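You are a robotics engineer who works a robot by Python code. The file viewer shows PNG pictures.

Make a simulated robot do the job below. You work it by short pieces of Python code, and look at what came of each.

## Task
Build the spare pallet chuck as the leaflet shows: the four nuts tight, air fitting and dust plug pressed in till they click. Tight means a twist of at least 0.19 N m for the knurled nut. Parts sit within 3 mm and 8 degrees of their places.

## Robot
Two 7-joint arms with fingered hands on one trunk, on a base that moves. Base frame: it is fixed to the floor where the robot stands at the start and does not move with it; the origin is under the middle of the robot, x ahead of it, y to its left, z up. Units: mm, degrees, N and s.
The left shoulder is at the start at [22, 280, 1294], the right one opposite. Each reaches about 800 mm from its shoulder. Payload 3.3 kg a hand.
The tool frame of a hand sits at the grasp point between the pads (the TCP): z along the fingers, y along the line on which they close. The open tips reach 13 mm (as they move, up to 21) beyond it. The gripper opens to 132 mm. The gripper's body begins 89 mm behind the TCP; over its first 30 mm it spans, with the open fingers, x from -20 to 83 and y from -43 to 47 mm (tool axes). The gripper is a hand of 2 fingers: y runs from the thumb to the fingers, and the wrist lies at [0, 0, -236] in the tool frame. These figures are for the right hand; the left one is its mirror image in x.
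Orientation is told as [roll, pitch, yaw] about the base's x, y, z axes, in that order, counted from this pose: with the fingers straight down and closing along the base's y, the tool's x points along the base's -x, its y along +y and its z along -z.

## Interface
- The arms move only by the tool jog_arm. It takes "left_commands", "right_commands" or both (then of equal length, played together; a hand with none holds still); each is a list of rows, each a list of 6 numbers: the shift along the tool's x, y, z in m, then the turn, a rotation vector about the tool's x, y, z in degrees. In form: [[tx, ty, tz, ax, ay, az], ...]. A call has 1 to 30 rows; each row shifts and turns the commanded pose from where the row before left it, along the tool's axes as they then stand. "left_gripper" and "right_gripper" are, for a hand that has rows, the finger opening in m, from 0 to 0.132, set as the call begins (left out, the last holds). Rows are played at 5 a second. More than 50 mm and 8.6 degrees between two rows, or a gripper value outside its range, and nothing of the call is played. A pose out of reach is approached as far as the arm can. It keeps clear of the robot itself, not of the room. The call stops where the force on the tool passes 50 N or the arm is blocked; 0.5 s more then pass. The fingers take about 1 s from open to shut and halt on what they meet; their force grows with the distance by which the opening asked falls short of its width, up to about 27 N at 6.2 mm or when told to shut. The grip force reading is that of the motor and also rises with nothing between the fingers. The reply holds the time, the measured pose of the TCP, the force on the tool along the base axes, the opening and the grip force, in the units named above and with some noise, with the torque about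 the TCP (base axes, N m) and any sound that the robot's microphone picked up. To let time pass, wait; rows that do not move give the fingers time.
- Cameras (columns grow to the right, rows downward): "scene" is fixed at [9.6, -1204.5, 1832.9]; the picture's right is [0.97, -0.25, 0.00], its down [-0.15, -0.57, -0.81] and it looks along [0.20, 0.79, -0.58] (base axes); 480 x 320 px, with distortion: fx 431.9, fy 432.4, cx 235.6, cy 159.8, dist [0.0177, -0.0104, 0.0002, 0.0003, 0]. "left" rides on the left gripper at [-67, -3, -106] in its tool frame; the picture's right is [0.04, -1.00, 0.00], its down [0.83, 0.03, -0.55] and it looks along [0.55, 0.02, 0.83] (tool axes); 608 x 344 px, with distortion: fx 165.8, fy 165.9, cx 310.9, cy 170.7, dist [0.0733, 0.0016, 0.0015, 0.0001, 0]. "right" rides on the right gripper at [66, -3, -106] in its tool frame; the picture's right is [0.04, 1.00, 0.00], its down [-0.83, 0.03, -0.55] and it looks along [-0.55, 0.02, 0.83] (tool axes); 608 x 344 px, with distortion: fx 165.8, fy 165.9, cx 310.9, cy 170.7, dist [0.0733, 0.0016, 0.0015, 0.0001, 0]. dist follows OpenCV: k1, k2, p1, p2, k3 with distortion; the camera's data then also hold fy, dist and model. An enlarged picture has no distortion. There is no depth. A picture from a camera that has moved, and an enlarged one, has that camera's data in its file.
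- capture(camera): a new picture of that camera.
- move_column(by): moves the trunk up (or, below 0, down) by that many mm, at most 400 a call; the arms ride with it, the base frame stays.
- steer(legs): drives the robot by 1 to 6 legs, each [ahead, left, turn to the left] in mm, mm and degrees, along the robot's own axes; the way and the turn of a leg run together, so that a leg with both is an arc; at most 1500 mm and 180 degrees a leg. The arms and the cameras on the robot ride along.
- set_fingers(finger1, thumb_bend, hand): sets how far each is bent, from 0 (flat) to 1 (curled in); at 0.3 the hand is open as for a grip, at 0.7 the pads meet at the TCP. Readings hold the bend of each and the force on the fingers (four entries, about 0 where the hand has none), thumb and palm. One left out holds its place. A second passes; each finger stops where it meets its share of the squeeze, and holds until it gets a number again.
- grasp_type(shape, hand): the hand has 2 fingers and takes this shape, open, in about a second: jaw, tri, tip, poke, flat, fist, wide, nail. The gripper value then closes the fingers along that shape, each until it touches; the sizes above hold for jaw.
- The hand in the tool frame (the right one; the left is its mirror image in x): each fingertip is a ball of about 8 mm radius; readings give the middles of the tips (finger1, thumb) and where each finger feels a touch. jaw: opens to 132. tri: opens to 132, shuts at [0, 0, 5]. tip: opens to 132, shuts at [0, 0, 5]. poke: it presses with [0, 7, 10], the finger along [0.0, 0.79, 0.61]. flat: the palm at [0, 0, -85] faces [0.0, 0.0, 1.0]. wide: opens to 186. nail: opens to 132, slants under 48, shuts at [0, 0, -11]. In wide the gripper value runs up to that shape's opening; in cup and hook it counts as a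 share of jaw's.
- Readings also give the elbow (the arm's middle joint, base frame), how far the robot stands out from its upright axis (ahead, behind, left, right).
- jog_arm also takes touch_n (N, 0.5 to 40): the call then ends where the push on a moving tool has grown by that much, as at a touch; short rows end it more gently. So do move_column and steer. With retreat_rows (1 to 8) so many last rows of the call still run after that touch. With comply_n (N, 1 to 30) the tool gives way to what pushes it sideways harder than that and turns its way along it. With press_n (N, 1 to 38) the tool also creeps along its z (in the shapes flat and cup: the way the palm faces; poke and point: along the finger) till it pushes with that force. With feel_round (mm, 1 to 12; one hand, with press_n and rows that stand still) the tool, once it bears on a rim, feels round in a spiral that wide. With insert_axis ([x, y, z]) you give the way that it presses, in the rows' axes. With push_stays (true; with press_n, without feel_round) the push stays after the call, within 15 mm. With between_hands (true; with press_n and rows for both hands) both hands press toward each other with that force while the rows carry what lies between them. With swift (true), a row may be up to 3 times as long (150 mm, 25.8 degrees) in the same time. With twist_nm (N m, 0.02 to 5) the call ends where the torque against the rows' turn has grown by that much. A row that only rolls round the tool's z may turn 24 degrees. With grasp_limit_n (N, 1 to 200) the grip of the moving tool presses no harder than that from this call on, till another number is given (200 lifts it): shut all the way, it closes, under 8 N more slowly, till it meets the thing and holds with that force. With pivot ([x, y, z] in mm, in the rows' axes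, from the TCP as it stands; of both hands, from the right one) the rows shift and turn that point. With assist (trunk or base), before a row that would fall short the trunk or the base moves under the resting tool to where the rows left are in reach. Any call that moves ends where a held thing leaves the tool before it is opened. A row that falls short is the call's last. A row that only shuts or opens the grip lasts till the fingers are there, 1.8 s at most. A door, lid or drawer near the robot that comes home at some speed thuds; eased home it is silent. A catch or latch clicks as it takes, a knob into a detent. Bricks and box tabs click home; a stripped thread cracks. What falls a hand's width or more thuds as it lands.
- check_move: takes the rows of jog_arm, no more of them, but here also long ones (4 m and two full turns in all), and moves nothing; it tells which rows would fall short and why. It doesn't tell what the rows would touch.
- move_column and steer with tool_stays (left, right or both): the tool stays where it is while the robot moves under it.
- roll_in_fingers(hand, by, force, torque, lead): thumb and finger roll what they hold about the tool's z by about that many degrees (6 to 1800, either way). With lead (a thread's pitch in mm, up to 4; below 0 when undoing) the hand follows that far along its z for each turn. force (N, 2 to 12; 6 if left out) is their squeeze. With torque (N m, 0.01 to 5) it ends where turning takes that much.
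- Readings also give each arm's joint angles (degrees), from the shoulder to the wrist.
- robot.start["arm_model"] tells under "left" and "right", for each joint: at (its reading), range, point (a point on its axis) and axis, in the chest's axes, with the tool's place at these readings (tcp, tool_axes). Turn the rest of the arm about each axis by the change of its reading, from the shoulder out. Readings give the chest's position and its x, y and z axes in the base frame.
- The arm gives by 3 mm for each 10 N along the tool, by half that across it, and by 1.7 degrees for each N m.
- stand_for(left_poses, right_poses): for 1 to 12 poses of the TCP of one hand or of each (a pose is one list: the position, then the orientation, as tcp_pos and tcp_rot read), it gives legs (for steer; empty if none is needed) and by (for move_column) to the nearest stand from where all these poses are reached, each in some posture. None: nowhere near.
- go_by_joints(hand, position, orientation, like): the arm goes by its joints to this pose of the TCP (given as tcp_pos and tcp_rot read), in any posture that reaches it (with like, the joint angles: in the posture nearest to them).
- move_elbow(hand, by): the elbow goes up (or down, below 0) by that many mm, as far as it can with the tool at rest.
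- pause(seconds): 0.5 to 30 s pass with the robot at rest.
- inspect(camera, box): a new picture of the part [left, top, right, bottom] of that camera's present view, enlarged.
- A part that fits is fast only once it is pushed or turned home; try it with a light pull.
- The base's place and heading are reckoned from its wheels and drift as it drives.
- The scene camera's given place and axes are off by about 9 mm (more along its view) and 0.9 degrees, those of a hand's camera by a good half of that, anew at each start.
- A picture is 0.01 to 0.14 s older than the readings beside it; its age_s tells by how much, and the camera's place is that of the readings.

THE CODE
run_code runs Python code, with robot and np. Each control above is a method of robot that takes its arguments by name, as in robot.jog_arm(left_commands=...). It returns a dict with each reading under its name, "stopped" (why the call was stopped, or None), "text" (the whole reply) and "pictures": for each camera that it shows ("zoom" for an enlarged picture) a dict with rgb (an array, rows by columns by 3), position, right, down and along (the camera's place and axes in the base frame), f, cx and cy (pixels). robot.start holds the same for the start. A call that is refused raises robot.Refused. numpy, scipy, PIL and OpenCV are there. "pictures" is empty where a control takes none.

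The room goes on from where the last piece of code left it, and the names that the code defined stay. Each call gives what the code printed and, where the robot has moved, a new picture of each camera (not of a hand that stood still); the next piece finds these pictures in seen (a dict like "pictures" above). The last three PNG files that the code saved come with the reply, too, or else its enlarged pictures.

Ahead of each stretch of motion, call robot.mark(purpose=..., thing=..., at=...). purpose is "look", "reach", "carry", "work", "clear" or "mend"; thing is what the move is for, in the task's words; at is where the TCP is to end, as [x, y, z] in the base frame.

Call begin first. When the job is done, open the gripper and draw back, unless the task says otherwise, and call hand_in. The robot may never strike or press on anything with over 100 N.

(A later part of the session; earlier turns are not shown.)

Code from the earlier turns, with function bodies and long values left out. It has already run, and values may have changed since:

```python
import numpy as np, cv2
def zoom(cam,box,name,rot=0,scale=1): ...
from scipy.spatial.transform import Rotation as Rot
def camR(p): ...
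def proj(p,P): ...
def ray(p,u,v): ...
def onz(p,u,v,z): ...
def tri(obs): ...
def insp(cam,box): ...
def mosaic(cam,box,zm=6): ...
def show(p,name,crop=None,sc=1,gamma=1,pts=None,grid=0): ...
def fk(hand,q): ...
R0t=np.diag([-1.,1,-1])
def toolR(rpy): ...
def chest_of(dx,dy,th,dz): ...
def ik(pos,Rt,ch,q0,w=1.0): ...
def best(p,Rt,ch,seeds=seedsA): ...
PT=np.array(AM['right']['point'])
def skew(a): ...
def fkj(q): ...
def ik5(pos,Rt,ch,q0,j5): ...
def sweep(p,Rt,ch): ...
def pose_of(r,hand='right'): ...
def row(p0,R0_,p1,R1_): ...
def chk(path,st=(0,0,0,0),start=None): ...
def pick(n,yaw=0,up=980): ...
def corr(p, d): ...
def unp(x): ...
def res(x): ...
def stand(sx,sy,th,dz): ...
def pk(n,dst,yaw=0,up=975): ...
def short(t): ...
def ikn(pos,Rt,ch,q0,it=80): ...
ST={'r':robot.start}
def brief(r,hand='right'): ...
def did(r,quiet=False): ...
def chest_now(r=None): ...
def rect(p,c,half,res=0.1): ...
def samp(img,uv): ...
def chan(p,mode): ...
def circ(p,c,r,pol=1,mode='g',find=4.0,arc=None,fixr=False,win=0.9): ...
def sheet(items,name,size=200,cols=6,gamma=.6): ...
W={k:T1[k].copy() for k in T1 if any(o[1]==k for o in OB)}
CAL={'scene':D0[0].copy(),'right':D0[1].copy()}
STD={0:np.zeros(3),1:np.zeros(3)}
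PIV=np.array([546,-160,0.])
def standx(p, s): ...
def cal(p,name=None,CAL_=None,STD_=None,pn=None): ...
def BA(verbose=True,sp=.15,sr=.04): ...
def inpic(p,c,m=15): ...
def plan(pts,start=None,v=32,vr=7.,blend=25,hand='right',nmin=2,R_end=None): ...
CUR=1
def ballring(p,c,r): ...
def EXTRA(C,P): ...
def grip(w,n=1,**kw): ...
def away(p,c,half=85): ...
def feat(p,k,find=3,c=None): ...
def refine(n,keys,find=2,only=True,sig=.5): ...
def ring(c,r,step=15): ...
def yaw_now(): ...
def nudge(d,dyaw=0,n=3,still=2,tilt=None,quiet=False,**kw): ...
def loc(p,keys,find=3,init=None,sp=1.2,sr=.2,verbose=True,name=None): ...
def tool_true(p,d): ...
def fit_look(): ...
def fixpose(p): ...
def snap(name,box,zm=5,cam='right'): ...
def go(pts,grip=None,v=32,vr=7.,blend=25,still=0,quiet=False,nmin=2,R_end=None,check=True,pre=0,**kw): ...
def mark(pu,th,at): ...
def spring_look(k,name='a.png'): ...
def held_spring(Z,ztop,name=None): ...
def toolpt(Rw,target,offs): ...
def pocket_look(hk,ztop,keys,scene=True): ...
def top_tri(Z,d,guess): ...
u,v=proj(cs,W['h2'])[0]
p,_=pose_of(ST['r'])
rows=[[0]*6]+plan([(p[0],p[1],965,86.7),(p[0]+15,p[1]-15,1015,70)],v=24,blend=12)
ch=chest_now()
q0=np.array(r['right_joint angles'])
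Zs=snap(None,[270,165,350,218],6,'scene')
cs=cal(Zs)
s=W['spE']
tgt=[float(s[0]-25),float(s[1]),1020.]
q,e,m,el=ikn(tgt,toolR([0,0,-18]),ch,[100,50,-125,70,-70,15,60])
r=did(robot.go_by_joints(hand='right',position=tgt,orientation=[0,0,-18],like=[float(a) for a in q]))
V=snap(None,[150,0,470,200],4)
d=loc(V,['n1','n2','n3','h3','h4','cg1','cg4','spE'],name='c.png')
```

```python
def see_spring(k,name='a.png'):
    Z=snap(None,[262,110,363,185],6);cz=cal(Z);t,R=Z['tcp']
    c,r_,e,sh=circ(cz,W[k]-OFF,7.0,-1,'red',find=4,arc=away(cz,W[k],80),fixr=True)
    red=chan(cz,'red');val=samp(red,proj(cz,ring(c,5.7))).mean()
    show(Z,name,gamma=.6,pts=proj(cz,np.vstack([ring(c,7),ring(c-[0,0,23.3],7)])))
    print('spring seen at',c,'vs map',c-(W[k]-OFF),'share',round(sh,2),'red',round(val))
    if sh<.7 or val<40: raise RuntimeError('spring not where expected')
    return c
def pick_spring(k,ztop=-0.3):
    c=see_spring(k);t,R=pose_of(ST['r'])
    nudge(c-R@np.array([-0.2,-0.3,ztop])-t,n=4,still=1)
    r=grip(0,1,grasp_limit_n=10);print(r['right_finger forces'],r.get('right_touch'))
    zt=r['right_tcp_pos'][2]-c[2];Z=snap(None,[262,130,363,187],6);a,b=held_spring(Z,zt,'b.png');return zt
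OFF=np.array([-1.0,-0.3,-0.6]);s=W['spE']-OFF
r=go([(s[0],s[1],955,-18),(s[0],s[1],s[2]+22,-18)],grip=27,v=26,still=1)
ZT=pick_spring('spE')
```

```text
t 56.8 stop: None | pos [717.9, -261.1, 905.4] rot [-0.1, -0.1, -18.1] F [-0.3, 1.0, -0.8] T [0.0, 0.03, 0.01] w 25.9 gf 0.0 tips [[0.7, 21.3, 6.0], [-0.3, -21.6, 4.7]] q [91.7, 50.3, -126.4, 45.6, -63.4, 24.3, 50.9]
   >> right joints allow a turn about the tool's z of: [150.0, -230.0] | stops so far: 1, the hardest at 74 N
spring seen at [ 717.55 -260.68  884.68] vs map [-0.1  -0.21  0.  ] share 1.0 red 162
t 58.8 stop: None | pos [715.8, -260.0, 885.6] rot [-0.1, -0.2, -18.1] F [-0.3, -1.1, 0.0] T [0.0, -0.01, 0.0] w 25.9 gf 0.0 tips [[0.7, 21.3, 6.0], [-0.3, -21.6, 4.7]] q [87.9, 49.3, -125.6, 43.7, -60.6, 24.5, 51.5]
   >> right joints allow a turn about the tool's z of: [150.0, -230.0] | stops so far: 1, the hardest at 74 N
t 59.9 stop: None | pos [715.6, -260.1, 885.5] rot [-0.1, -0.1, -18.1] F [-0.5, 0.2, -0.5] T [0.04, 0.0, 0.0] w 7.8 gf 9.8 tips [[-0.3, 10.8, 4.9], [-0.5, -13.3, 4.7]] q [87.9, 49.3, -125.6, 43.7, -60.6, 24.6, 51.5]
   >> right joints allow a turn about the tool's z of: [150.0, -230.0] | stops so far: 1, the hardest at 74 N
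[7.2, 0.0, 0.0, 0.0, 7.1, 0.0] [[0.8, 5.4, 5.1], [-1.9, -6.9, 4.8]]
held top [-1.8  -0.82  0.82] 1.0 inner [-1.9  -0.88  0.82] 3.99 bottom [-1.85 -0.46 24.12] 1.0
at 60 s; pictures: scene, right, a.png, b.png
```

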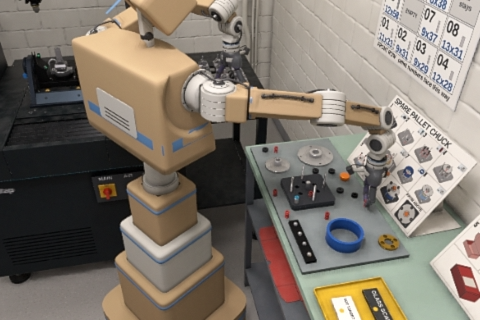

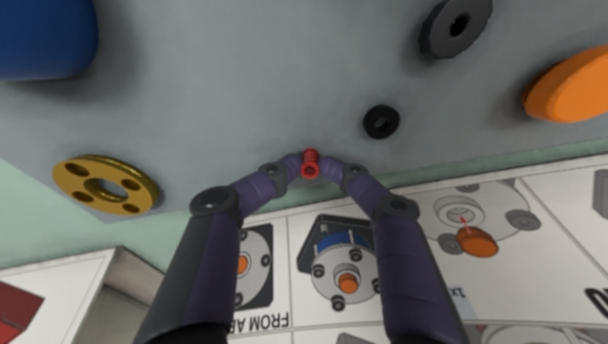

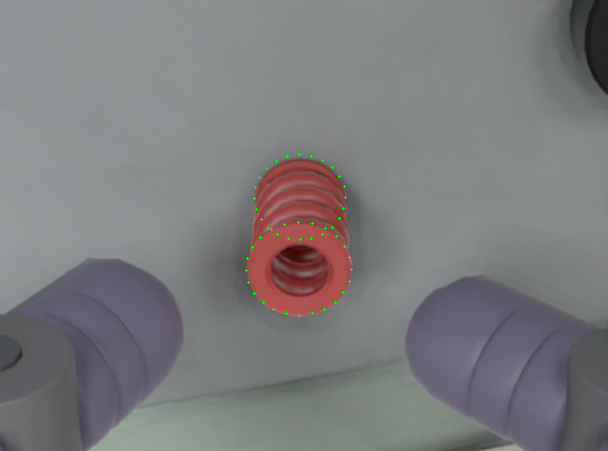

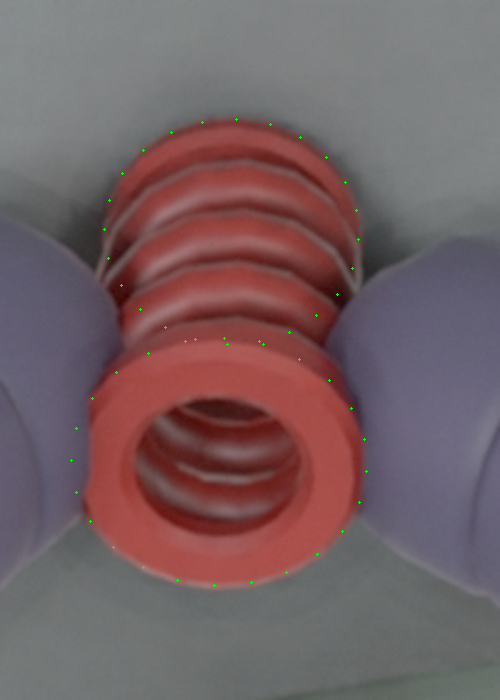

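```python
def j2_margin(pts):
    ch=chest_now();q=np.array(ST['r']['right_joint angles']);out=[]
    for P in pts:
        q,e,m,el=ikn(P[:3],toolR([0,0,P[3]]),ch,q,30);sh=ch[0]+ch[1]@PT[1];dv=el-sh;lat=-ch[1][:,1]
        out.append(round(float(np.degrees(np.arctan2(np.cross(lat,dv)[2],lat@dv)))))
    return out
def carry_over(hk,yaw,b,z=975,via=None):
    p,R=pose_of(ST['r']);T=toolpt(toolR([0,0,yaw]),W[hk],b)-OFF;y0=yaw_now()
    pts=[(p[0],p[1],z,y0+(yaw-y0)*.3)]+(via or [])+[(T[0],T[1],z,yaw)]
    mg=j2_margin(pts+[(T[0],T[1],900,yaw)]);print('elbow margin',mg);assert min(mg)>=14
    mark('carry','spring',T+[0,0,-8]);return go(pts,blend=35,still=1)
def over_look(hk,keys,zt):
    V=snap(None,[170,40,450,260],4.5);Z=snap(None,[262,125,363,185],6)
    d=loc(V,keys,name='c.png');t,R=tool_true(V,d);print('true-read',t-V['tcp'][0])
    a,b=held_spring(Z,zt,'a.png');e=t+R@(b+[0,0,.6])-W[hk];print('foot - pocket',e);return e,d
carry_over('h3',-18,[-1.85,-.5,24.7])
e,d=over_look('h3',['h1','h3','h4','h5','h6','n1','n2','n3','spD'],ZT)
```

```text
elbow margin [43, 30, 33]
t 62.9 stop: None | pos [579.6, -171.7, 975.2] rot [0.0, 0.2, -18.2] F [-0.1, -0.3, 0.7] T [0.0, -0.01, 0.03] w 8.6 gf 10.3 tips [[0.1, 12.1, 5.5], [0.3, -13.1, 4.4]] q [110.9, 64.4, -120.1, 107.6, -76.3, 4.8, 91.4]
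   >> right joints allow a turn about the tool's z of: [80.0, -260.0] | stops so far: 1, the hardest at 74 N
loc [-0.62  0.01  0.61  0.03 -0.19 -0.04] {'h1': 0.06, 'h3': 0.06, 'h4': 0.06, 'h5': 0.1, 'h6': 0.36, 'n2': 0.01, 'n3': 0.05, 'spD': 0.01}
true-read [ 0.32 -0.33 -0.47]
held top [-1.97 -0.3   0.82] 0.92 inner [-2.09 -0.25  0.82] 4.0 bottom [-1.93 -0.42 24.12] 1.0
foot - pocket [ 1.45  0.55 67.49]
at 63 s; pictures: scene, right, c.png, a.png
```

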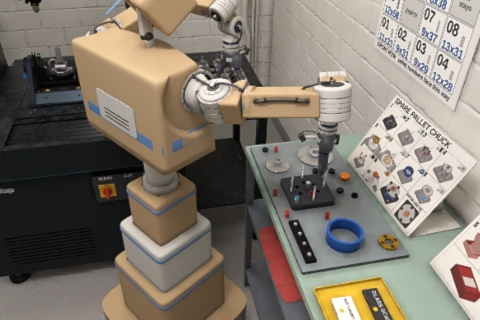

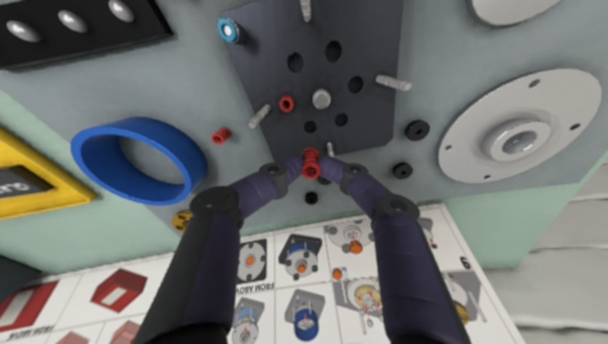

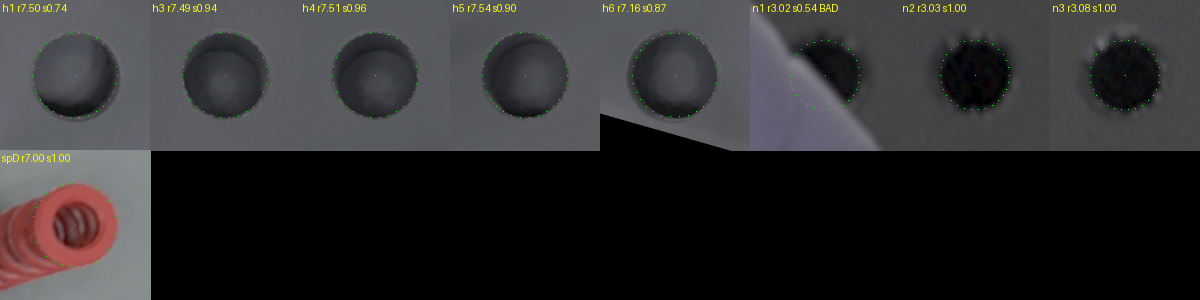

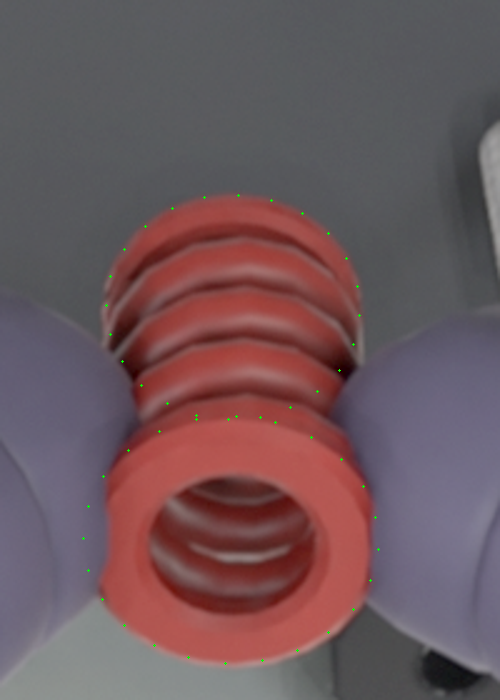

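```python
r=nudge(-e+[0,0,4],dyaw=4,n=8,still=1,touch_n=3)
e,ea,V,d=pocket_look('h3',ZT,['h1','h4','h5','h6','n1','n2','n3','spD'])
```

```text
t 65.9 stop: None | pos [580.4, -171.4, 910.8] rot [0.3, 0.0, -14.6] F [-0.1, 0.3, 0.1] T [0.01, 0.03, 0.0] w 8.6 gf 10.0 tips [[0.5, 10.7, 5.5], [0.3, -13.1, 4.4]] q [99.9, 62.7, -121.9, 103.3, -65.9, -1.1, 85.3]
   >> right joints allow a turn about the tool's z of: [90.0, -260.0] | stops so far: 1, the hardest at 74 N
loc [-0.6  -1.39  0.17  0.07 -0.11  0.2 ] {'h4': 0.05, 'h5': 0.03, 'n1': 0.12, 'n2': 0.04}
held top [-2.12 -0.28  0.82] 1.0 inner [-2.08 -0.25  0.82] 3.99 bottom [-1.74 -0.5  24.12] 1.0
true-read [-1.   -0.16 -0.84] top [ 1.25  1.13 26.62] bottom - pocket [0.88 1.11 3.32]
at 66 s; pictures: scene, right, c.png, a.png, b.png
```

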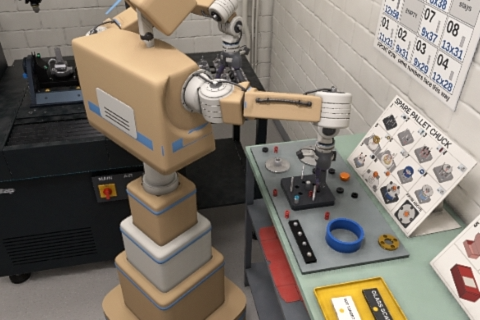

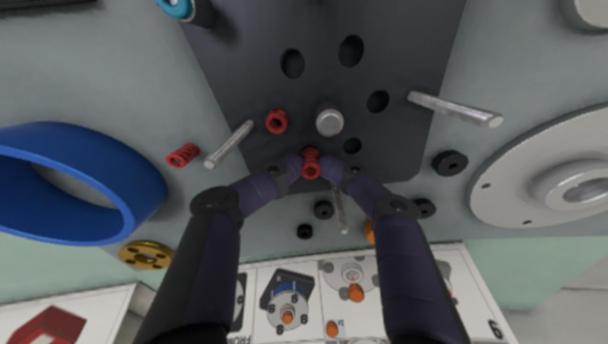

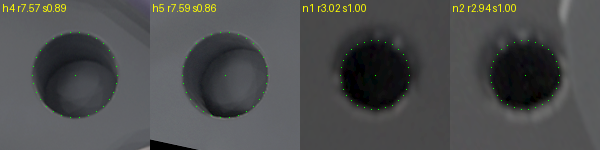

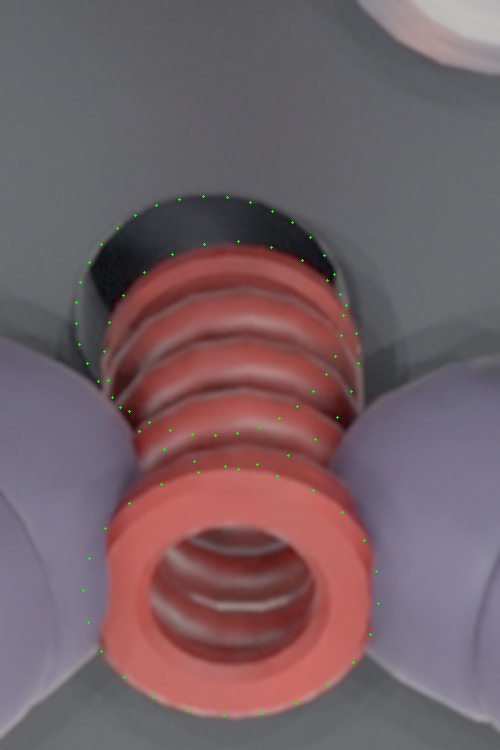

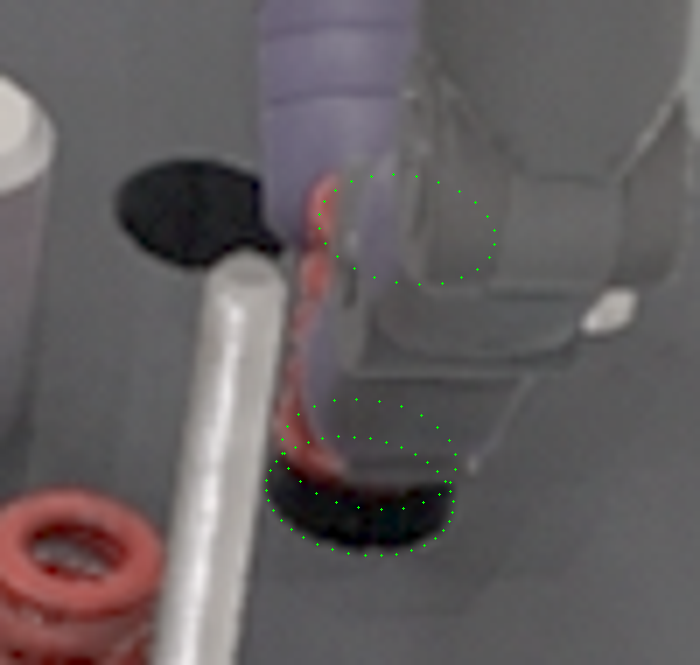

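```python
def seq(steps,still=1,quiet=False,**kw):
    p,R=pose_of(ST['r']);rows=[[float(a) for a in list(R.T@np.array(d,float)/1000)+[0,0,0]] for d in steps]+[[0]*6]*still
    return did(robot.jog_arm(right_commands=rows,**kw),quiet)
def insert(ex,ey,gap,depth=8.0,touch=2.0):
    h1=max(gap-2.0,0.6);rest=gap-h1+depth
    r=seq([(-ex/2,-ey/2,-h1/2)]*2+[(0,0,-rest/6)]*6,still=2,touch_n=touch);print(r.get('right_mean force'),r['right_finger forces']);return r
def after_look(hk,zt):
    Z=snap(None,[250,115,375,195],5);held_spring(Z,zt);show(Z,'a.png',sc=1.3,gamma=.55)
r=insert(.4,1.2,3.8);after_look('h3',ZT)
```

```text
t 68.0 stop: None | pos [579.6, -172.8, 899.4] rot [0.3, 0.0, -14.6] F [-1.0, 0.7, 0.0] T [-0.01, -0.01, 0.02] w 8.6 gf 10.0 tips [[0.5, 10.7, 5.5], [0.3, -13.1, 4.4]] q [97.9, 62.3, -122.1, 102.4, -64.0, -2.0, 84.8]
   >> right joints allow a turn about the tool's z of: [90.0, -260.0] | stops so far: 1, the hardest at 74 N
[0.07, -0.36, 0.18] [9.7, 0.0, 0.0, 0.1, 9.8, 0.1]
held top [-2.26 -0.31  0.82] 0.85 inner [-2.09 -0.27  0.82] 3.97 bottom [-4.99 -0.45 24.12] 0.86
at 68 s; pictures: scene, right, a.png
```

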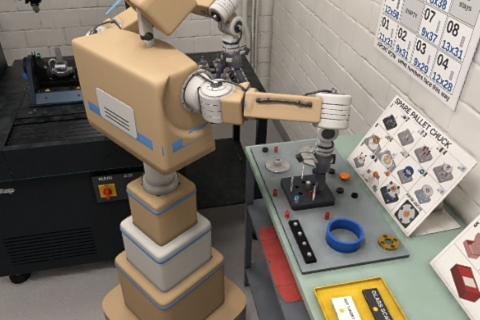

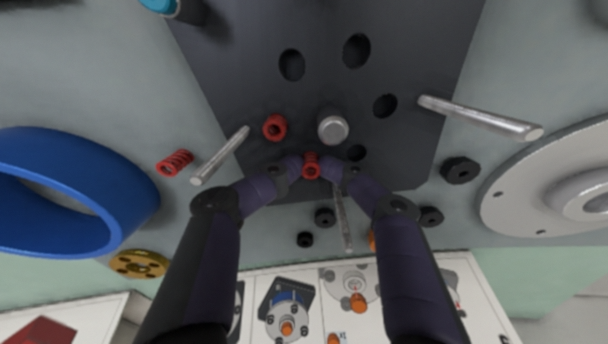

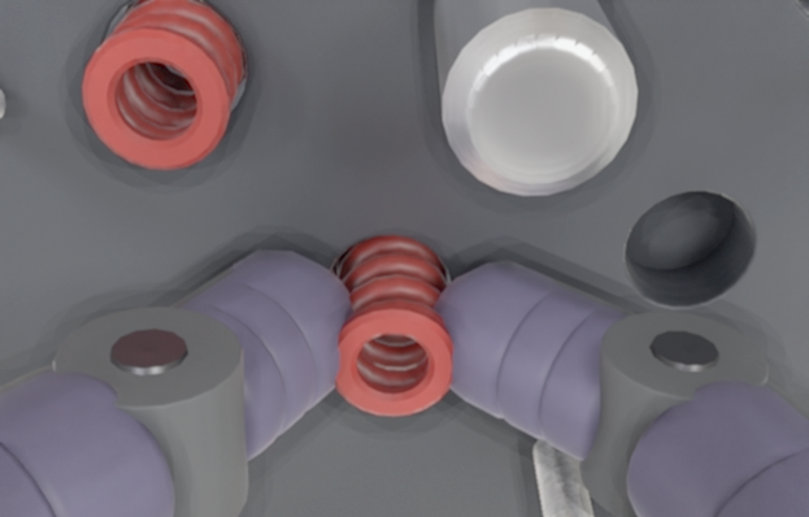

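```python
p,_=pose_of(ST['r']);mark('clear','spring',[p[0],p[1],968])
rows=[[0]*6]+plan([(p[0],p[1],968,-14.6)],v=16)
n=len(rows);w=np.minimum(1,np.minimum((np.arange(n)+1)/3,(n-np.arange(n))/3));w/=w.sum()
lrows=[[0.02*a,0.15*a,0,0,0,0] for a in w]
t=robot.check_move(right_commands=rows,left_commands=lrows)['text'];print(n,t)
assert t.startswith('every')
r=did(robot.jog_arm(right_commands=rows,left_commands=lrows,right_gripper=0.023));print(r['left_tcp_pos'],r['left_joint angles'])
s=W['spF']-OFF;mark('reach','spring',s)
pts=[(p[0]-5,p[1]+20,975,-8),(s[0],s[1]-15,975,62),(s[0],s[1],s[2]+22,66)];print(j2_margin(pts))
r=go(pts,grip=27,blend=35,still=1)
c=see_spring('spF')
```

```text
8 every row is in reach
left fingertips at the last pose, as now bent (base frame): [[229.0, 373.0, 1111.0], [307.0, 246.0, 1111.0]]
right fingertips at the last pose, as now bent (base frame): [[582.0, -162.0, 963.0], [576.0, -185.0, 964.0]]
t 70.8 stop: None | pos [578.8, -173.4, 968.2] rot [-0.2, 0.1, -14.4] F [0.0, 0.7, 0.0] T [0.01, 0.01, -0.01] w 23.4 gf 0.0 tips [[1.3, 19.9, 5.3], [0.8, -20.2, 4.9]] q [108.2, 64.7, -118.3, 107.1, -76.3, 3.6, 87.1]
   >> left joints allow a turn about the tool's z of: [90.0, -250.0] | right joints allow a turn about the tool's z of: [80.0, -260.0] | stops so far: 1, the hardest at 74 N
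[267.4, 309.5, 1114.7] [129.3, 16.4, -108.2, 115.0, -68.0, 30.8, -81.4]
[33, 82, 86]
t 75.0 stop: None | pos [528.8, 114.7, 907.0] rot [0.1, -0.2, 65.9] F [-0.4, 0.6, -0.2] T [-0.02, 0.01, -0.02] w 26.9 gf 0.0 tips [[-0.3, 21.9, 5.5], [-0.4, -22.0, 5.2]] q [95.7, 8.6, -122.3, 74.3, -60.4, 12.9, 33.4]
   >> right joints allow a turn about the tool's z of: [150.0, -220.0] | stops so far: 1, the hardest at 74 N
spring seen at [527.02 113.41 884.68] vs map [-2.34 -0.    0.  ] share 1.0 red 143
at 75 s; pictures: scene, right, left, a.png
```

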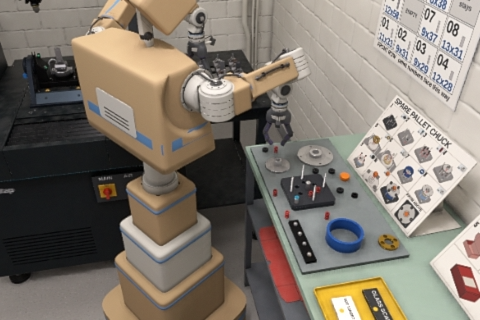

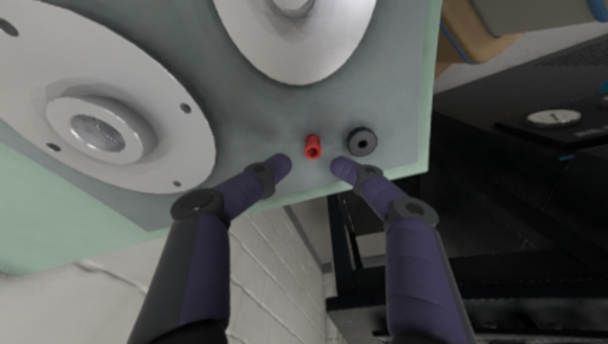

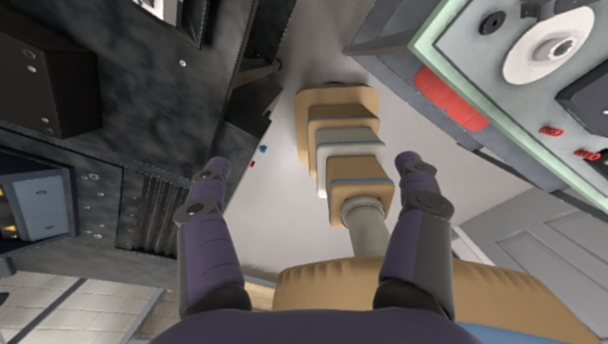

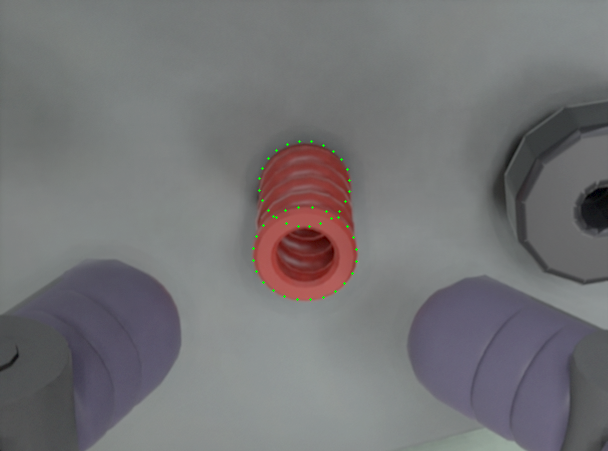

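```python
def pick_spring(k,ztop=-0.3,yaw=None,c=None):
    c=see_spring(k) if c is None else c;t,R=pose_of(ST['r']);dy=0 if yaw is None else yaw-yaw_now();R=toolR([0,0,yaw_now()+dy])
    nudge(c-R@np.array([-0.3,-0.3,ztop])-t,dyaw=dy,n=4 if abs(dy)<15 else 5,still=1)
    r=grip(0,1,grasp_limit_n=10);print(r['right_finger forces'],r.get('right_touch'))
    zt=r['right_tcp_pos'][2]-c[2]-0.8;Z=snap(None,[262,130,363,187],6);a,b=held_spring(Z,zt,'b.png');return zt,b
ZT,b=pick_spring('spF',yaw=87,c=c)
```

```text
t 76.6 stop: None | pos [527.6, 113.2, 884.1] rot [0.0, 0.2, 87.2] F [0.2, -0.3, 0.4] T [-0.01, 0.01, -0.01] w 26.9 gf 0.0 tips [[-0.3, 21.9, 5.5], [-0.4, -22.0, 5.2]] q [94.5, 6.6, -127.7, 73.0, -55.2, 13.9, 14.0]
   >> right joints allow a turn about the tool's z of: [180.0, -190.0] | stops so far: 1, the hardest at 74 N
t 77.8 stop: None | pos [527.8, 113.1, 884.1] rot [0.0, 0.2, 87.1] F [-0.5, 0.1, -0.3] T [0.01, -0.02, 0.0] w 10.2 gf 9.7 tips [[-0.1, 10.4, 4.9], [0.3, -13.3, 4.1]] q [94.5, 6.6, -127.6, 73.0, -55.2, 13.9, 14.0]
   >> right joints allow a turn about the tool's z of: [180.0, -190.0] | stops so far: 1, the hardest at 74 N
[7.1, 0.1, 0.0, 0.0, 7.0, 0.0] [[-1.2, 7.1, 5.4], [0.9, -7.3, 4.3]]
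held top [-1.96  0.13 -1.38] 1.0 inner [-1.85  0.16 -1.38] 4.03 bottom [-2.19 -0.18 21.92] 1.0
at 78 s; pictures: scene, right, b.png
```

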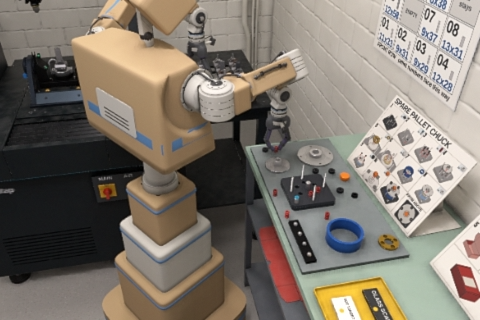

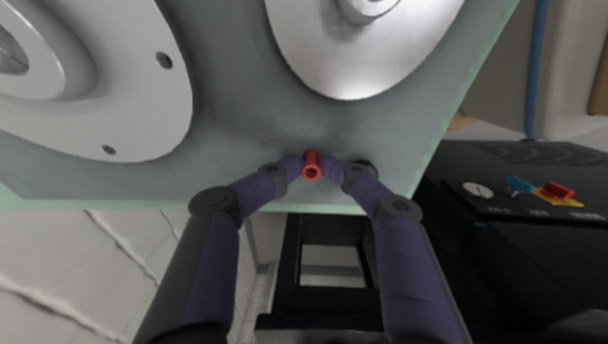

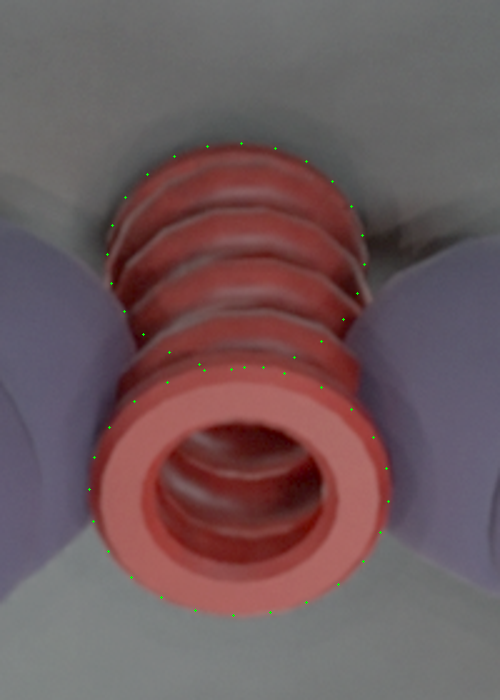

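```python
V=snap(None,[20,20,420,200],4.5);d=loc(V,['cv1','cv3','cv4','cv2'],name='c.png');t,R=tool_true(V,d);print('true-read',t-V['tcp'][0],'ztop',t[2]-W['spF'][2])
def toolcam(Z):
    q=dict(Z);q['tcp']=(np.zeros(3),R0t);fixpose(q);return corr(q,CAL['right'])
Z=snap(None,[262,130,363,187],6);cz=toolcam(Z)
for zt in (-3,-1.4,0):
    c=circ(cz,[1.5,0,-zt],7.0,-1,'red',find=3,arc=[-60,60],fixr=True)
    o=circ(cz,c[0],7.0,-1,'red',find=0,arc=[-100,100]);i=circ(cz,c[0],6.4,-1,'lin',find=0,win=.4);j=circ(cz,c[0],4.55,1,'lin',find=0,win=.4)
    print(zt,c[0],'outer',round(o[1],3),round(o[3],2),'face out',i[0],round(i[1],3),round(i[3],2),'face in',j[0],round(j[1],3),round(j[3],2))
```

```text
loc [-0.55 -0.99  0.3  -0.04  0.05 -0.13] {'cv3': 0.01, 'cv4': 0.01}
true-read [ 0.64 -0.74 -0.84] ztop -0.8268159638901125
-3 [0.73 0.11 3.  ] outer 6.949 1.0 face out [1.12 0.15 3.  ] 6.352 0.82 face in [1.29 0.11 3.  ] 4.504 0.98
-1.4 [1.95 0.13 1.4 ] outer 7.064 1.0 face out [2.2  0.18 1.4 ] 6.459 0.82 face in [2.38 0.14 1.4 ] 4.58 0.97
0 [3.01 0.15 0.  ] outer 7.164 1.0 face out [3.16 0.21 0.  ] 6.553 0.82 face in [3.33 0.17 0.  ] 4.645 0.97
at 78 s; pictures: c.png
```

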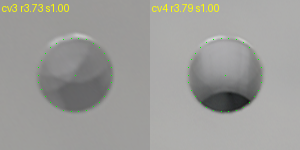

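```python
def size_z(Z,zt):
    cz=toolcam(Z);D=98.66+zt
    c=circ(cz,[1.5,0,-zt],7.0,-1,'red',find=3,arc=[-60,60],fixr=True)
    o=circ(cz,c[0],7.0,-1,'red',find=0,arc=[-100,100]);j=circ(cz,c[0]+[.3,0,.6],4.55,1,'lin',find=0,win=.4)
    z1=D*7.0/o[1]-98.66;z2=(D-.6)*4.5/j[1]-98.66+.6
    print('ztop by size',round(z1,2),round(o[3],2),round(z2,2),round(j[3],2));return z1,z2
ZT=np.mean(size_z(Z,-1.4));a,b=held_spring(Z,ZT)
carry_over('h5',87,b+[0,0,.6])
e,d=over_look('h5',['h1','h4','h5','h6','n1','n2','n3','spA','cv1','cv4'],ZT)
assert np.abs(e[:2]).max()<5
r=nudge(-e+[0,0,4.5],n=8,still=1,touch_n=3)
e,ea,V,d=pocket_look('h5',ZT,['h1','h4','h5','h6','n1','n2','n3','cv1','cv4'])
```

```text
ztop by size -2.28 1.0 -2.46 0.98
held top [-1.21  0.12 -2.37] 1.0 inner [-1.19  0.14 -2.37] 3.99 bottom [-1.72 -0.2  20.93] 1.0
elbow margin [85, 39, 41]
t 80.9 stop: None | pos [552.0, -119.5, 973.9] rot [-0.1, -0.3, 87.0] F [-0.2, -0.5, 0.7] T [0.03, 0.0, 0.02] w 10.5 gf 10.0 tips [[-0.1, 10.4, 4.9], [0.0, -12.2, 4.1]] q [114.0, 55.3, -126.4, 114.2, -69.3, 5.1, 0.2]
   >> right joints allow a turn about the tool's z of: [170.0, -170.0] | stops so far: 1, the hardest at 74 N
loc [-1.38 -2.58 -0.67  0.06 -0.19  0.14] {'h1': 0.09, 'h4': 0.19, 'h5': 0.02, 'h6': 0.1, 'n1': 0.09, 'spA': 0.16, 'cv4': 0.04}
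true-read [ 0.96 -2.43 -0.82]
held top [-1.12  0.07 -2.37] 1.0 inner [-1.14  0.11 -2.37] 3.98 bottom [-1.66 -0.26 20.93] 1.0
foot - pocket [ 1.69 -2.44 69.04]
t 83.9 stop: None | pos [550.9, -117.2, 909.5] rot [0.0, -0.3, 87.0] F [0.6, -0.2, 0.1] T [0.01, -0.01, 0.0] w 10.5 gf 9.9 tips [[-0.1, 10.4, 4.9], [0.0, -12.2, 4.1]] q [99.1, 54.0, -122.6, 108.5, -63.7, -3.3, -3.1]
   >> right joints allow a turn about the tool's z of: [180.0, -170.0] | stops so far: 1, the hardest at 74 N
loc [-0.23 -2.26  0.51  0.18 -0.04  0.18] {'h4': 0.04, 'h6': 0.04, 'cv4': 0.04}
held top [-1.32  0.08 -2.37] 1.0 inner [-1.21  0.12 -2.37] 3.98 bottom [-1.65 -0.12 20.93] 0.68
true-read [ 0.14 -1.29 -1.49] top [-0.61  0.52 27.87] bottom - pocket [-0.36  1.04  4.58]
at 84 s; pictures: scene, right, c.png, a.png, b.png
```

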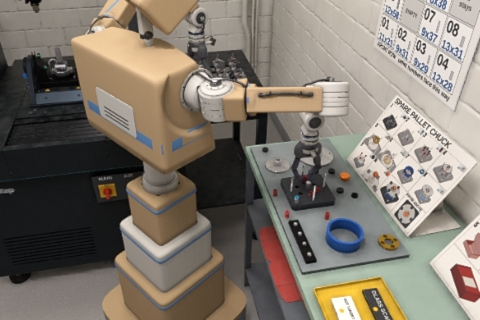

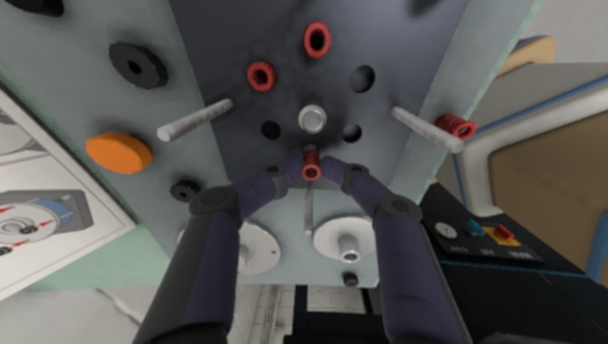

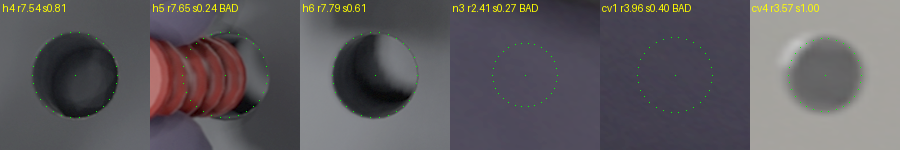

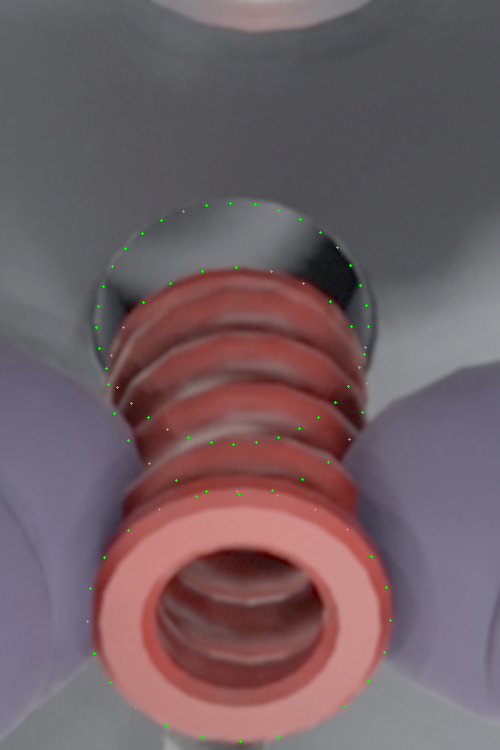

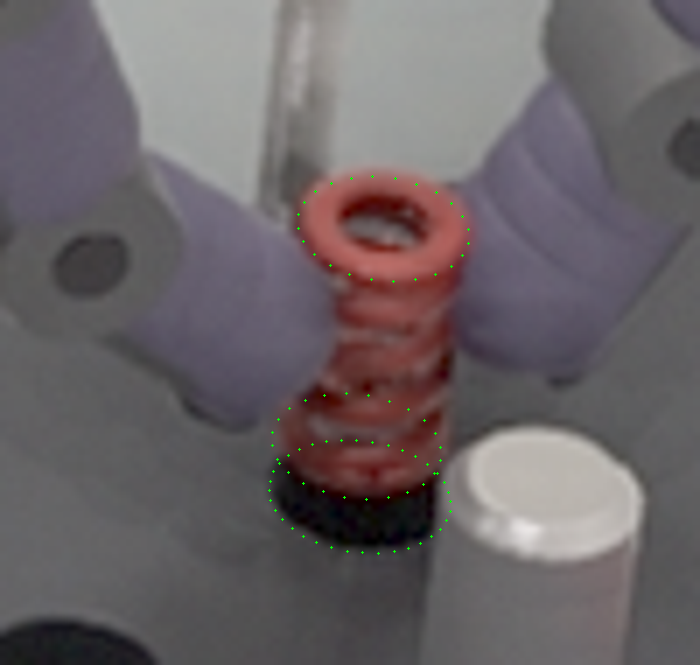

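```python
r=insert(-.2,.95,4.0,depth=6.5);after_look('h5',ZT)
Zs=snap(None,[270,155,350,208],6,'scene');cs=cal(Zs);u,v=proj(cs,W['h5'])[0]
show(Zs,'b.png',crop=[u-50,v-70,u+50,v+25],sc=6,gamma=.55,pts=proj(cs,np.vstack([ring(W['h5'],7.5),ring(W['h5']+[0,0,17],7)])))
```

```text
t 86.1 stop: None | pos [552.0, -118.1, 897.4] rot [-0.1, -0.3, 87.0] F [0.4, 0.0, -0.2] T [-0.01, 0.03, -0.01] w 10.5 gf 10.0 tips [[-0.1, 10.4, 4.9], [0.0, -12.2, 4.1]] q [97.4, 53.5, -122.9, 107.2, -62.4, -4.1, -3.9]
   >> right joints allow a turn about the tool's z of: [180.0, -170.0] | stops so far: 1, the hardest at 74 N
[-0.12, 0.26, -0.04] [8.1, 0.0, 0.0, 0.1, 8.1, 0.0]
held top [-1.43 -0.02 -2.37] 1.0 inner [-1.2   0.1  -2.37] 3.97 bottom [-2.91  0.18 20.93] 0.8
at 86 s; pictures: scene, right, a.png, b.png
```

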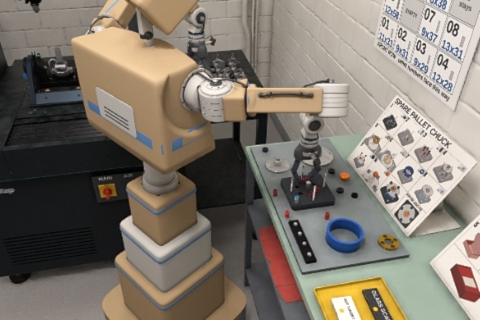

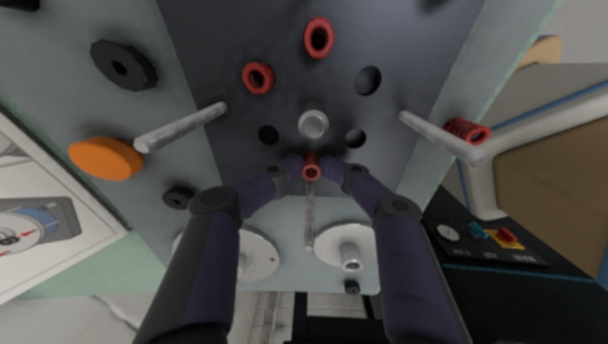

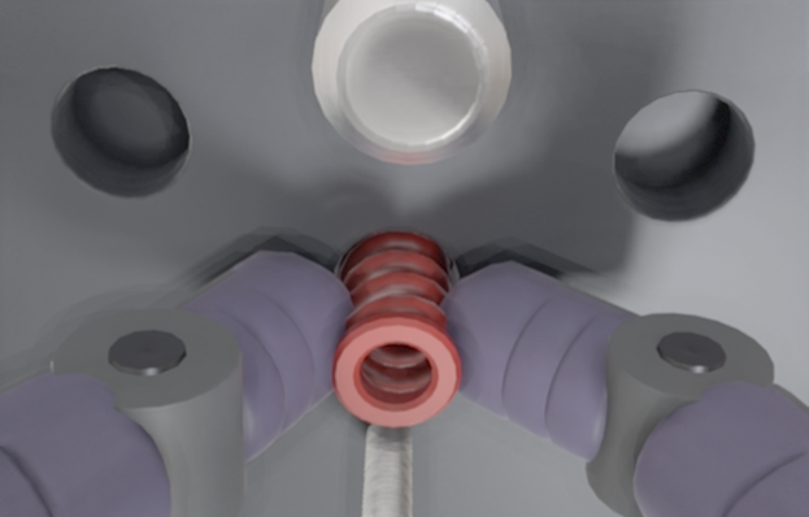

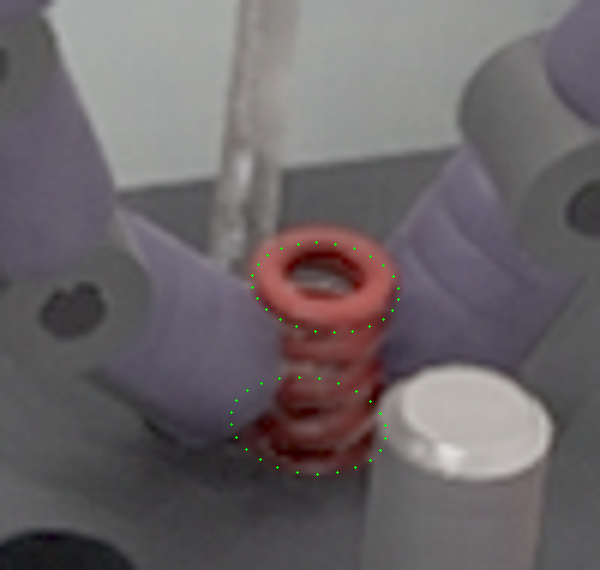

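```python
p,_=pose_of(ST['r']);mark('clear','spring',[p[0],p[1],985])
r=go([(p[0],p[1],985,87)],grip=25,pre=1,v=20)
mark('reach','spring',W['spD'])
r=did(robot.steer(legs=[[0,0,-19]]));print(r['robot x, y, heading'])
def new_stand(keys,box=[60,0,550,230],find=6):
    global CUR
    old=STD[CUR].copy();CUR=max(STD)+1;STD[CUR]=old
    V=snap(None,box,3.5);d=loc(V,keys,find=find,sp=4,sr=.4,name='c.png');t,R=tool_true(V,d);t0,Rr=V['tcp']
    a=np.degrees(Rot.from_matrix(R@Rr.T).as_rotvec());Rz=Rot.from_euler('z',a[2],degrees=True).as_matrix()
    sh=t-(Rz@(t0-PIV)+PIV);STD[CUR]=np.r_[sh[:2],a[2]];print('stand',CUR,STD[CUR],'dz',sh[2],'tilt',a[:2])
    d=loc(V,keys,find=2);show(V,'a.png',gamma=.6,sc=.75,pts=proj(cal(V,None,pn=d),list(W.values())));return V,d
def rd(P):
    s=STD[CUR];return Rot.from_euler('z',-s[2],degrees=True).apply(np.array(P,float)-PIV-np.r_[s[:2],0])+PIV-OFF
V,d=new_stand(['h1','h4','h6','spA','spB','spD','n1','n2','n3'])
```

```text
t 88.7 stop: None | pos [551.4, -117.3, 986.4] rot [-0.1, 0.1, 87.1] F [0.3, 0.5, -0.5] T [-0.01, 0.0, -0.01] w 25.0 gf 0.0 tips [[-0.6, 21.4, 5.8], [-0.5, -21.6, 3.7]] q [110.1, 56.4, -117.4, 114.1, -75.7, 5.1, 0.3]
   >> right joints allow a turn about the tool's z of: [170.0, -170.0] | stops so far: 1, the hardest at 74 N
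t 90.3 stop: None | pos [478.1, -270.1, 986.5] rot [0.0, 0.1, 67.9] F [-0.6, -0.3, -0.1] T [-0.03, -0.02, -0.01] w 25.0 gf 0.0 tips [[-0.6, 21.4, 5.8], [-0.5, -21.6, 3.7]] q [110.0, 56.2, -117.4, 114.0, -75.7, 5.2, 0.3]
   >> stops so far: 1, the hardest at 74 N
[64.5, 17.7, 12.5]
loc [-0.32  1.81  2.12 -0.03 -0.06  0.38] {'h1': 0.11, 'h4': 0.04, 'h6': 0.04, 'spB': 0.04, 'spD': 0.04}
stand 2 [0.41 2.81 0.35] dz -0.8015554140739596 tilt [-0.08 -0.13]
loc [-0.09 -0.34  0.61 -0.04  0.05  0.06] {'h1': 0.12, 'h4': 0.03, 'h6': 0.01, 'spB': 0.05, 'spD': 0.05}
at 90 s; pictures: scene, right, left, c.png, a.png
```

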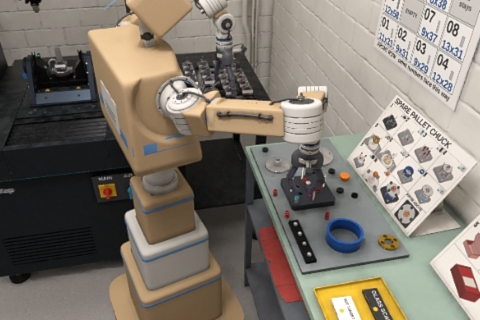

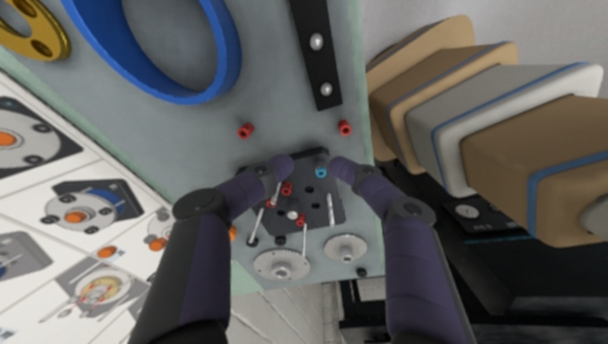

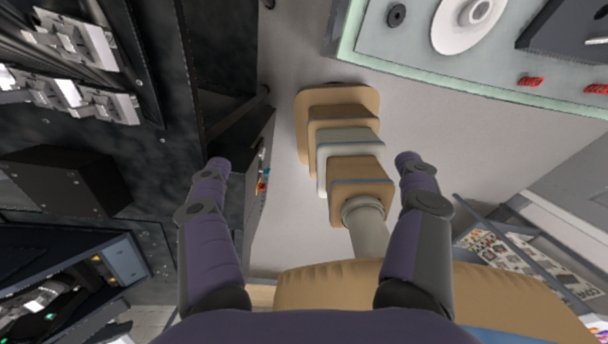

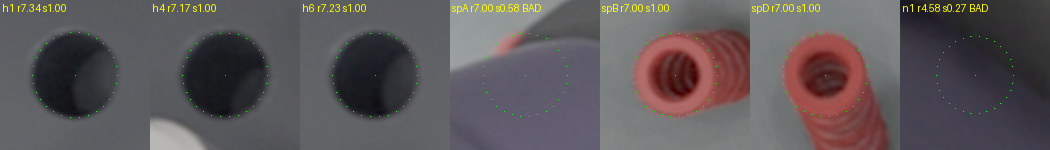

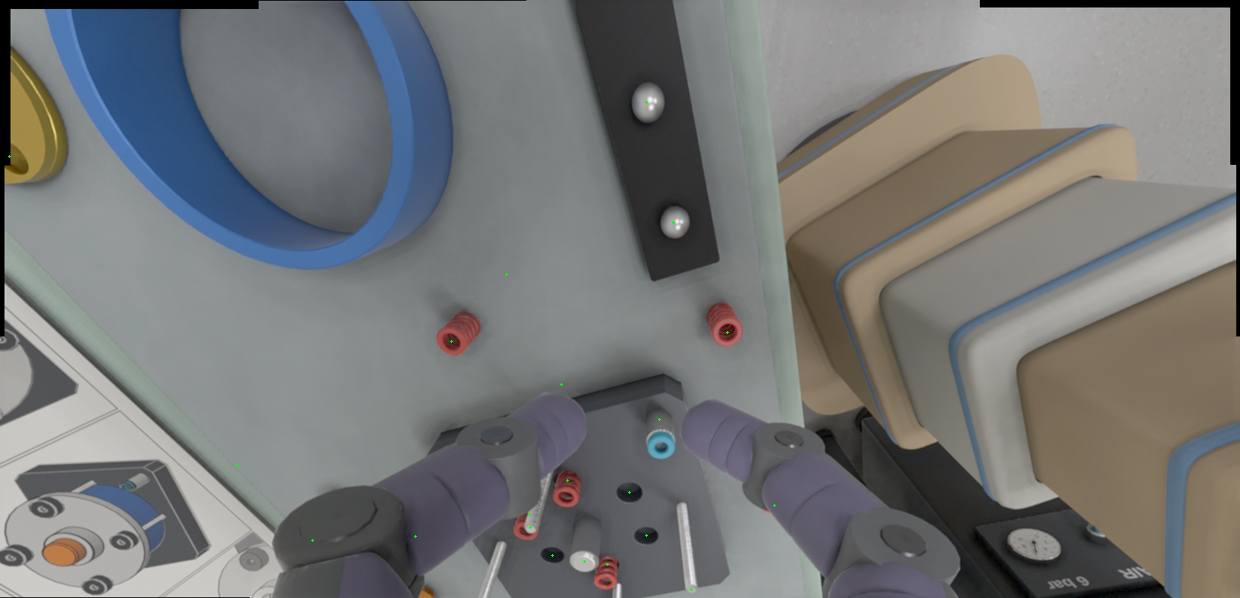

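```python
OFF=np.array([0,0.5,-0.8])
def see_spring(k,name='a.png'):
    Z=snap(None,[262,110,363,185],6);cz=corr(Z,CAL['right']);t,R=Z['tcp'];g=rd(W[k])
    c,r_,e,sh=circ(cz,g,7.0,-1,'red',find=4.5,arc=away(cz,g,80),fixr=True)
    red=chan(cz,'red');val=samp(red,proj(cz,ring(c,5.7))).mean()
    show(Z,name,gamma=.6,pts=proj(cz,np.vstack([ring(c,7),ring(c-[0,0,23.3],7)])))
    print('spring seen at',c,'vs map',c-g,'share',round(sh,2),'red',round(val))
    if sh<.7 or val<40: raise RuntimeError('spring not where expected')
    return c
def pick_spring(k,ztop=-0.3,yaw=None,c=None):
    c=see_spring(k) if c is None else c;t,R=pose_of(ST['r']);dy=0 if yaw is None else yaw-yaw_now();R=toolR([0,0,yaw_now()+dy])
    nudge(c-R@np.array([-0.3,-0.3,ztop])-t,dyaw=dy,n=4 if abs(dy)<15 else 5,still=1)
    r=grip(0,1,grasp_limit_n=10);print(r['right_finger forces'],r.get('right_touch'))
    zt=r['right_tcp_pos'][2]-c[2]-0.8;Z=snap(None,[262,130,363,187],6);print('ztop by reading',round(zt,2))
    zt=np.median([zt,*size_z(Z,zt)]);a,b=held_spring(Z,zt,'b.png');return zt,b
def carry_over(hk,yaw,b,z=975,via=None):
    p,R=pose_of(ST['r']);T=toolpt(toolR([0,0,yaw]),rd(W[hk]),b);y0=yaw_now()
    pts=[(p[0],p[1],z,y0+(yaw-y0)*.3)]+(via or [])+[(T[0],T[1],z,yaw)]
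    mg=j2_margin(pts+[(T[0],T[1],900,yaw)]);print('elbow margin',mg);assert min(mg)>=14
    mark('carry','spring',T+[0,0,-8]);return go(pts,blend=35,still=1)
s=rd(W['spD']);pts=[(s[0],s[1],960,58),(s[0],s[1],s[2]+22,55)];print(j2_margin(pts))
r=go(pts,grip=27,blend=35,still=1)
ZT,b=pick_spring('spD',ztop=0.5)
```

```text
[48, 50]
t 92.2 stop: None | pos [563.8, -287.3, 906.5] rot [0.0, -0.1, 54.9] F [0.6, -0.1, 0.3] T [0.02, 0.01, 0.0] w 27.5 gf 0.0 tips [[-0.3, 22.7, 4.9], [0.1, -21.5, 5.3]] q [95.3, 45.4, -120.7, 80.0, -63.6, 7.8, -6.9]
   >> right joints allow a turn about the tool's z of: [190.0, -170.0] | stops so far: 1, the hardest at 74 N
spring seen at [ 563.82 -286.03  884.88] vs map [0.37 1.38 0.  ] share 1.0 red 137
t 93.9 stop: None | pos [562.9, -286.4, 886.4] rot [0.0, -0.1, 54.9] F [0.0, 0.0, -0.5] T [0.01, 0.0, 0.0] w 27.5 gf 0.1 tips [[-0.3, 22.7, 4.9], [0.1, -21.5, 5.3]] q [92.2, 44.4, -120.8, 78.0, -61.1, 6.9, -7.4]
   >> right joints allow a turn about the tool's z of: [190.0, -170.0] | stops so far: 1, the hardest at 74 N
t 95.2 stop: None | pos [563.1, -286.1, 885.8] rot [0.0, -0.1, 54.9] F [0.2, -0.4, 0.7] T [0.01, -0.01, -0.01] w 9.2 gf 10.3 tips [[0.5, 12.3, 4.2], [0.1, -11.4, 4.7]] q [92.2, 44.6, -120.8, 78.2, -61.1, 6.8, -7.4]
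   >> right joints allow a turn about the tool's z of: [190.0, -170.0] | stops so far: 1, the hardest at 74 N
[9.0, 0.0, 0.0, 0.1, 9.0, 0.0] [[-0.1, 7.8, 5.0], [0.0, -5.4, 3.4]]
ztop by reading 0.12
ztop by size 2.33 0.67 2.13 0.81
held top [-2.25  0.04  2.13] 1.0 inner [-2.18  0.07  2.13] 4.02 bottom [-2.14 -0.17 25.43] 1.0
at 95 s; pictures: scene, right, a.png, b.png
```

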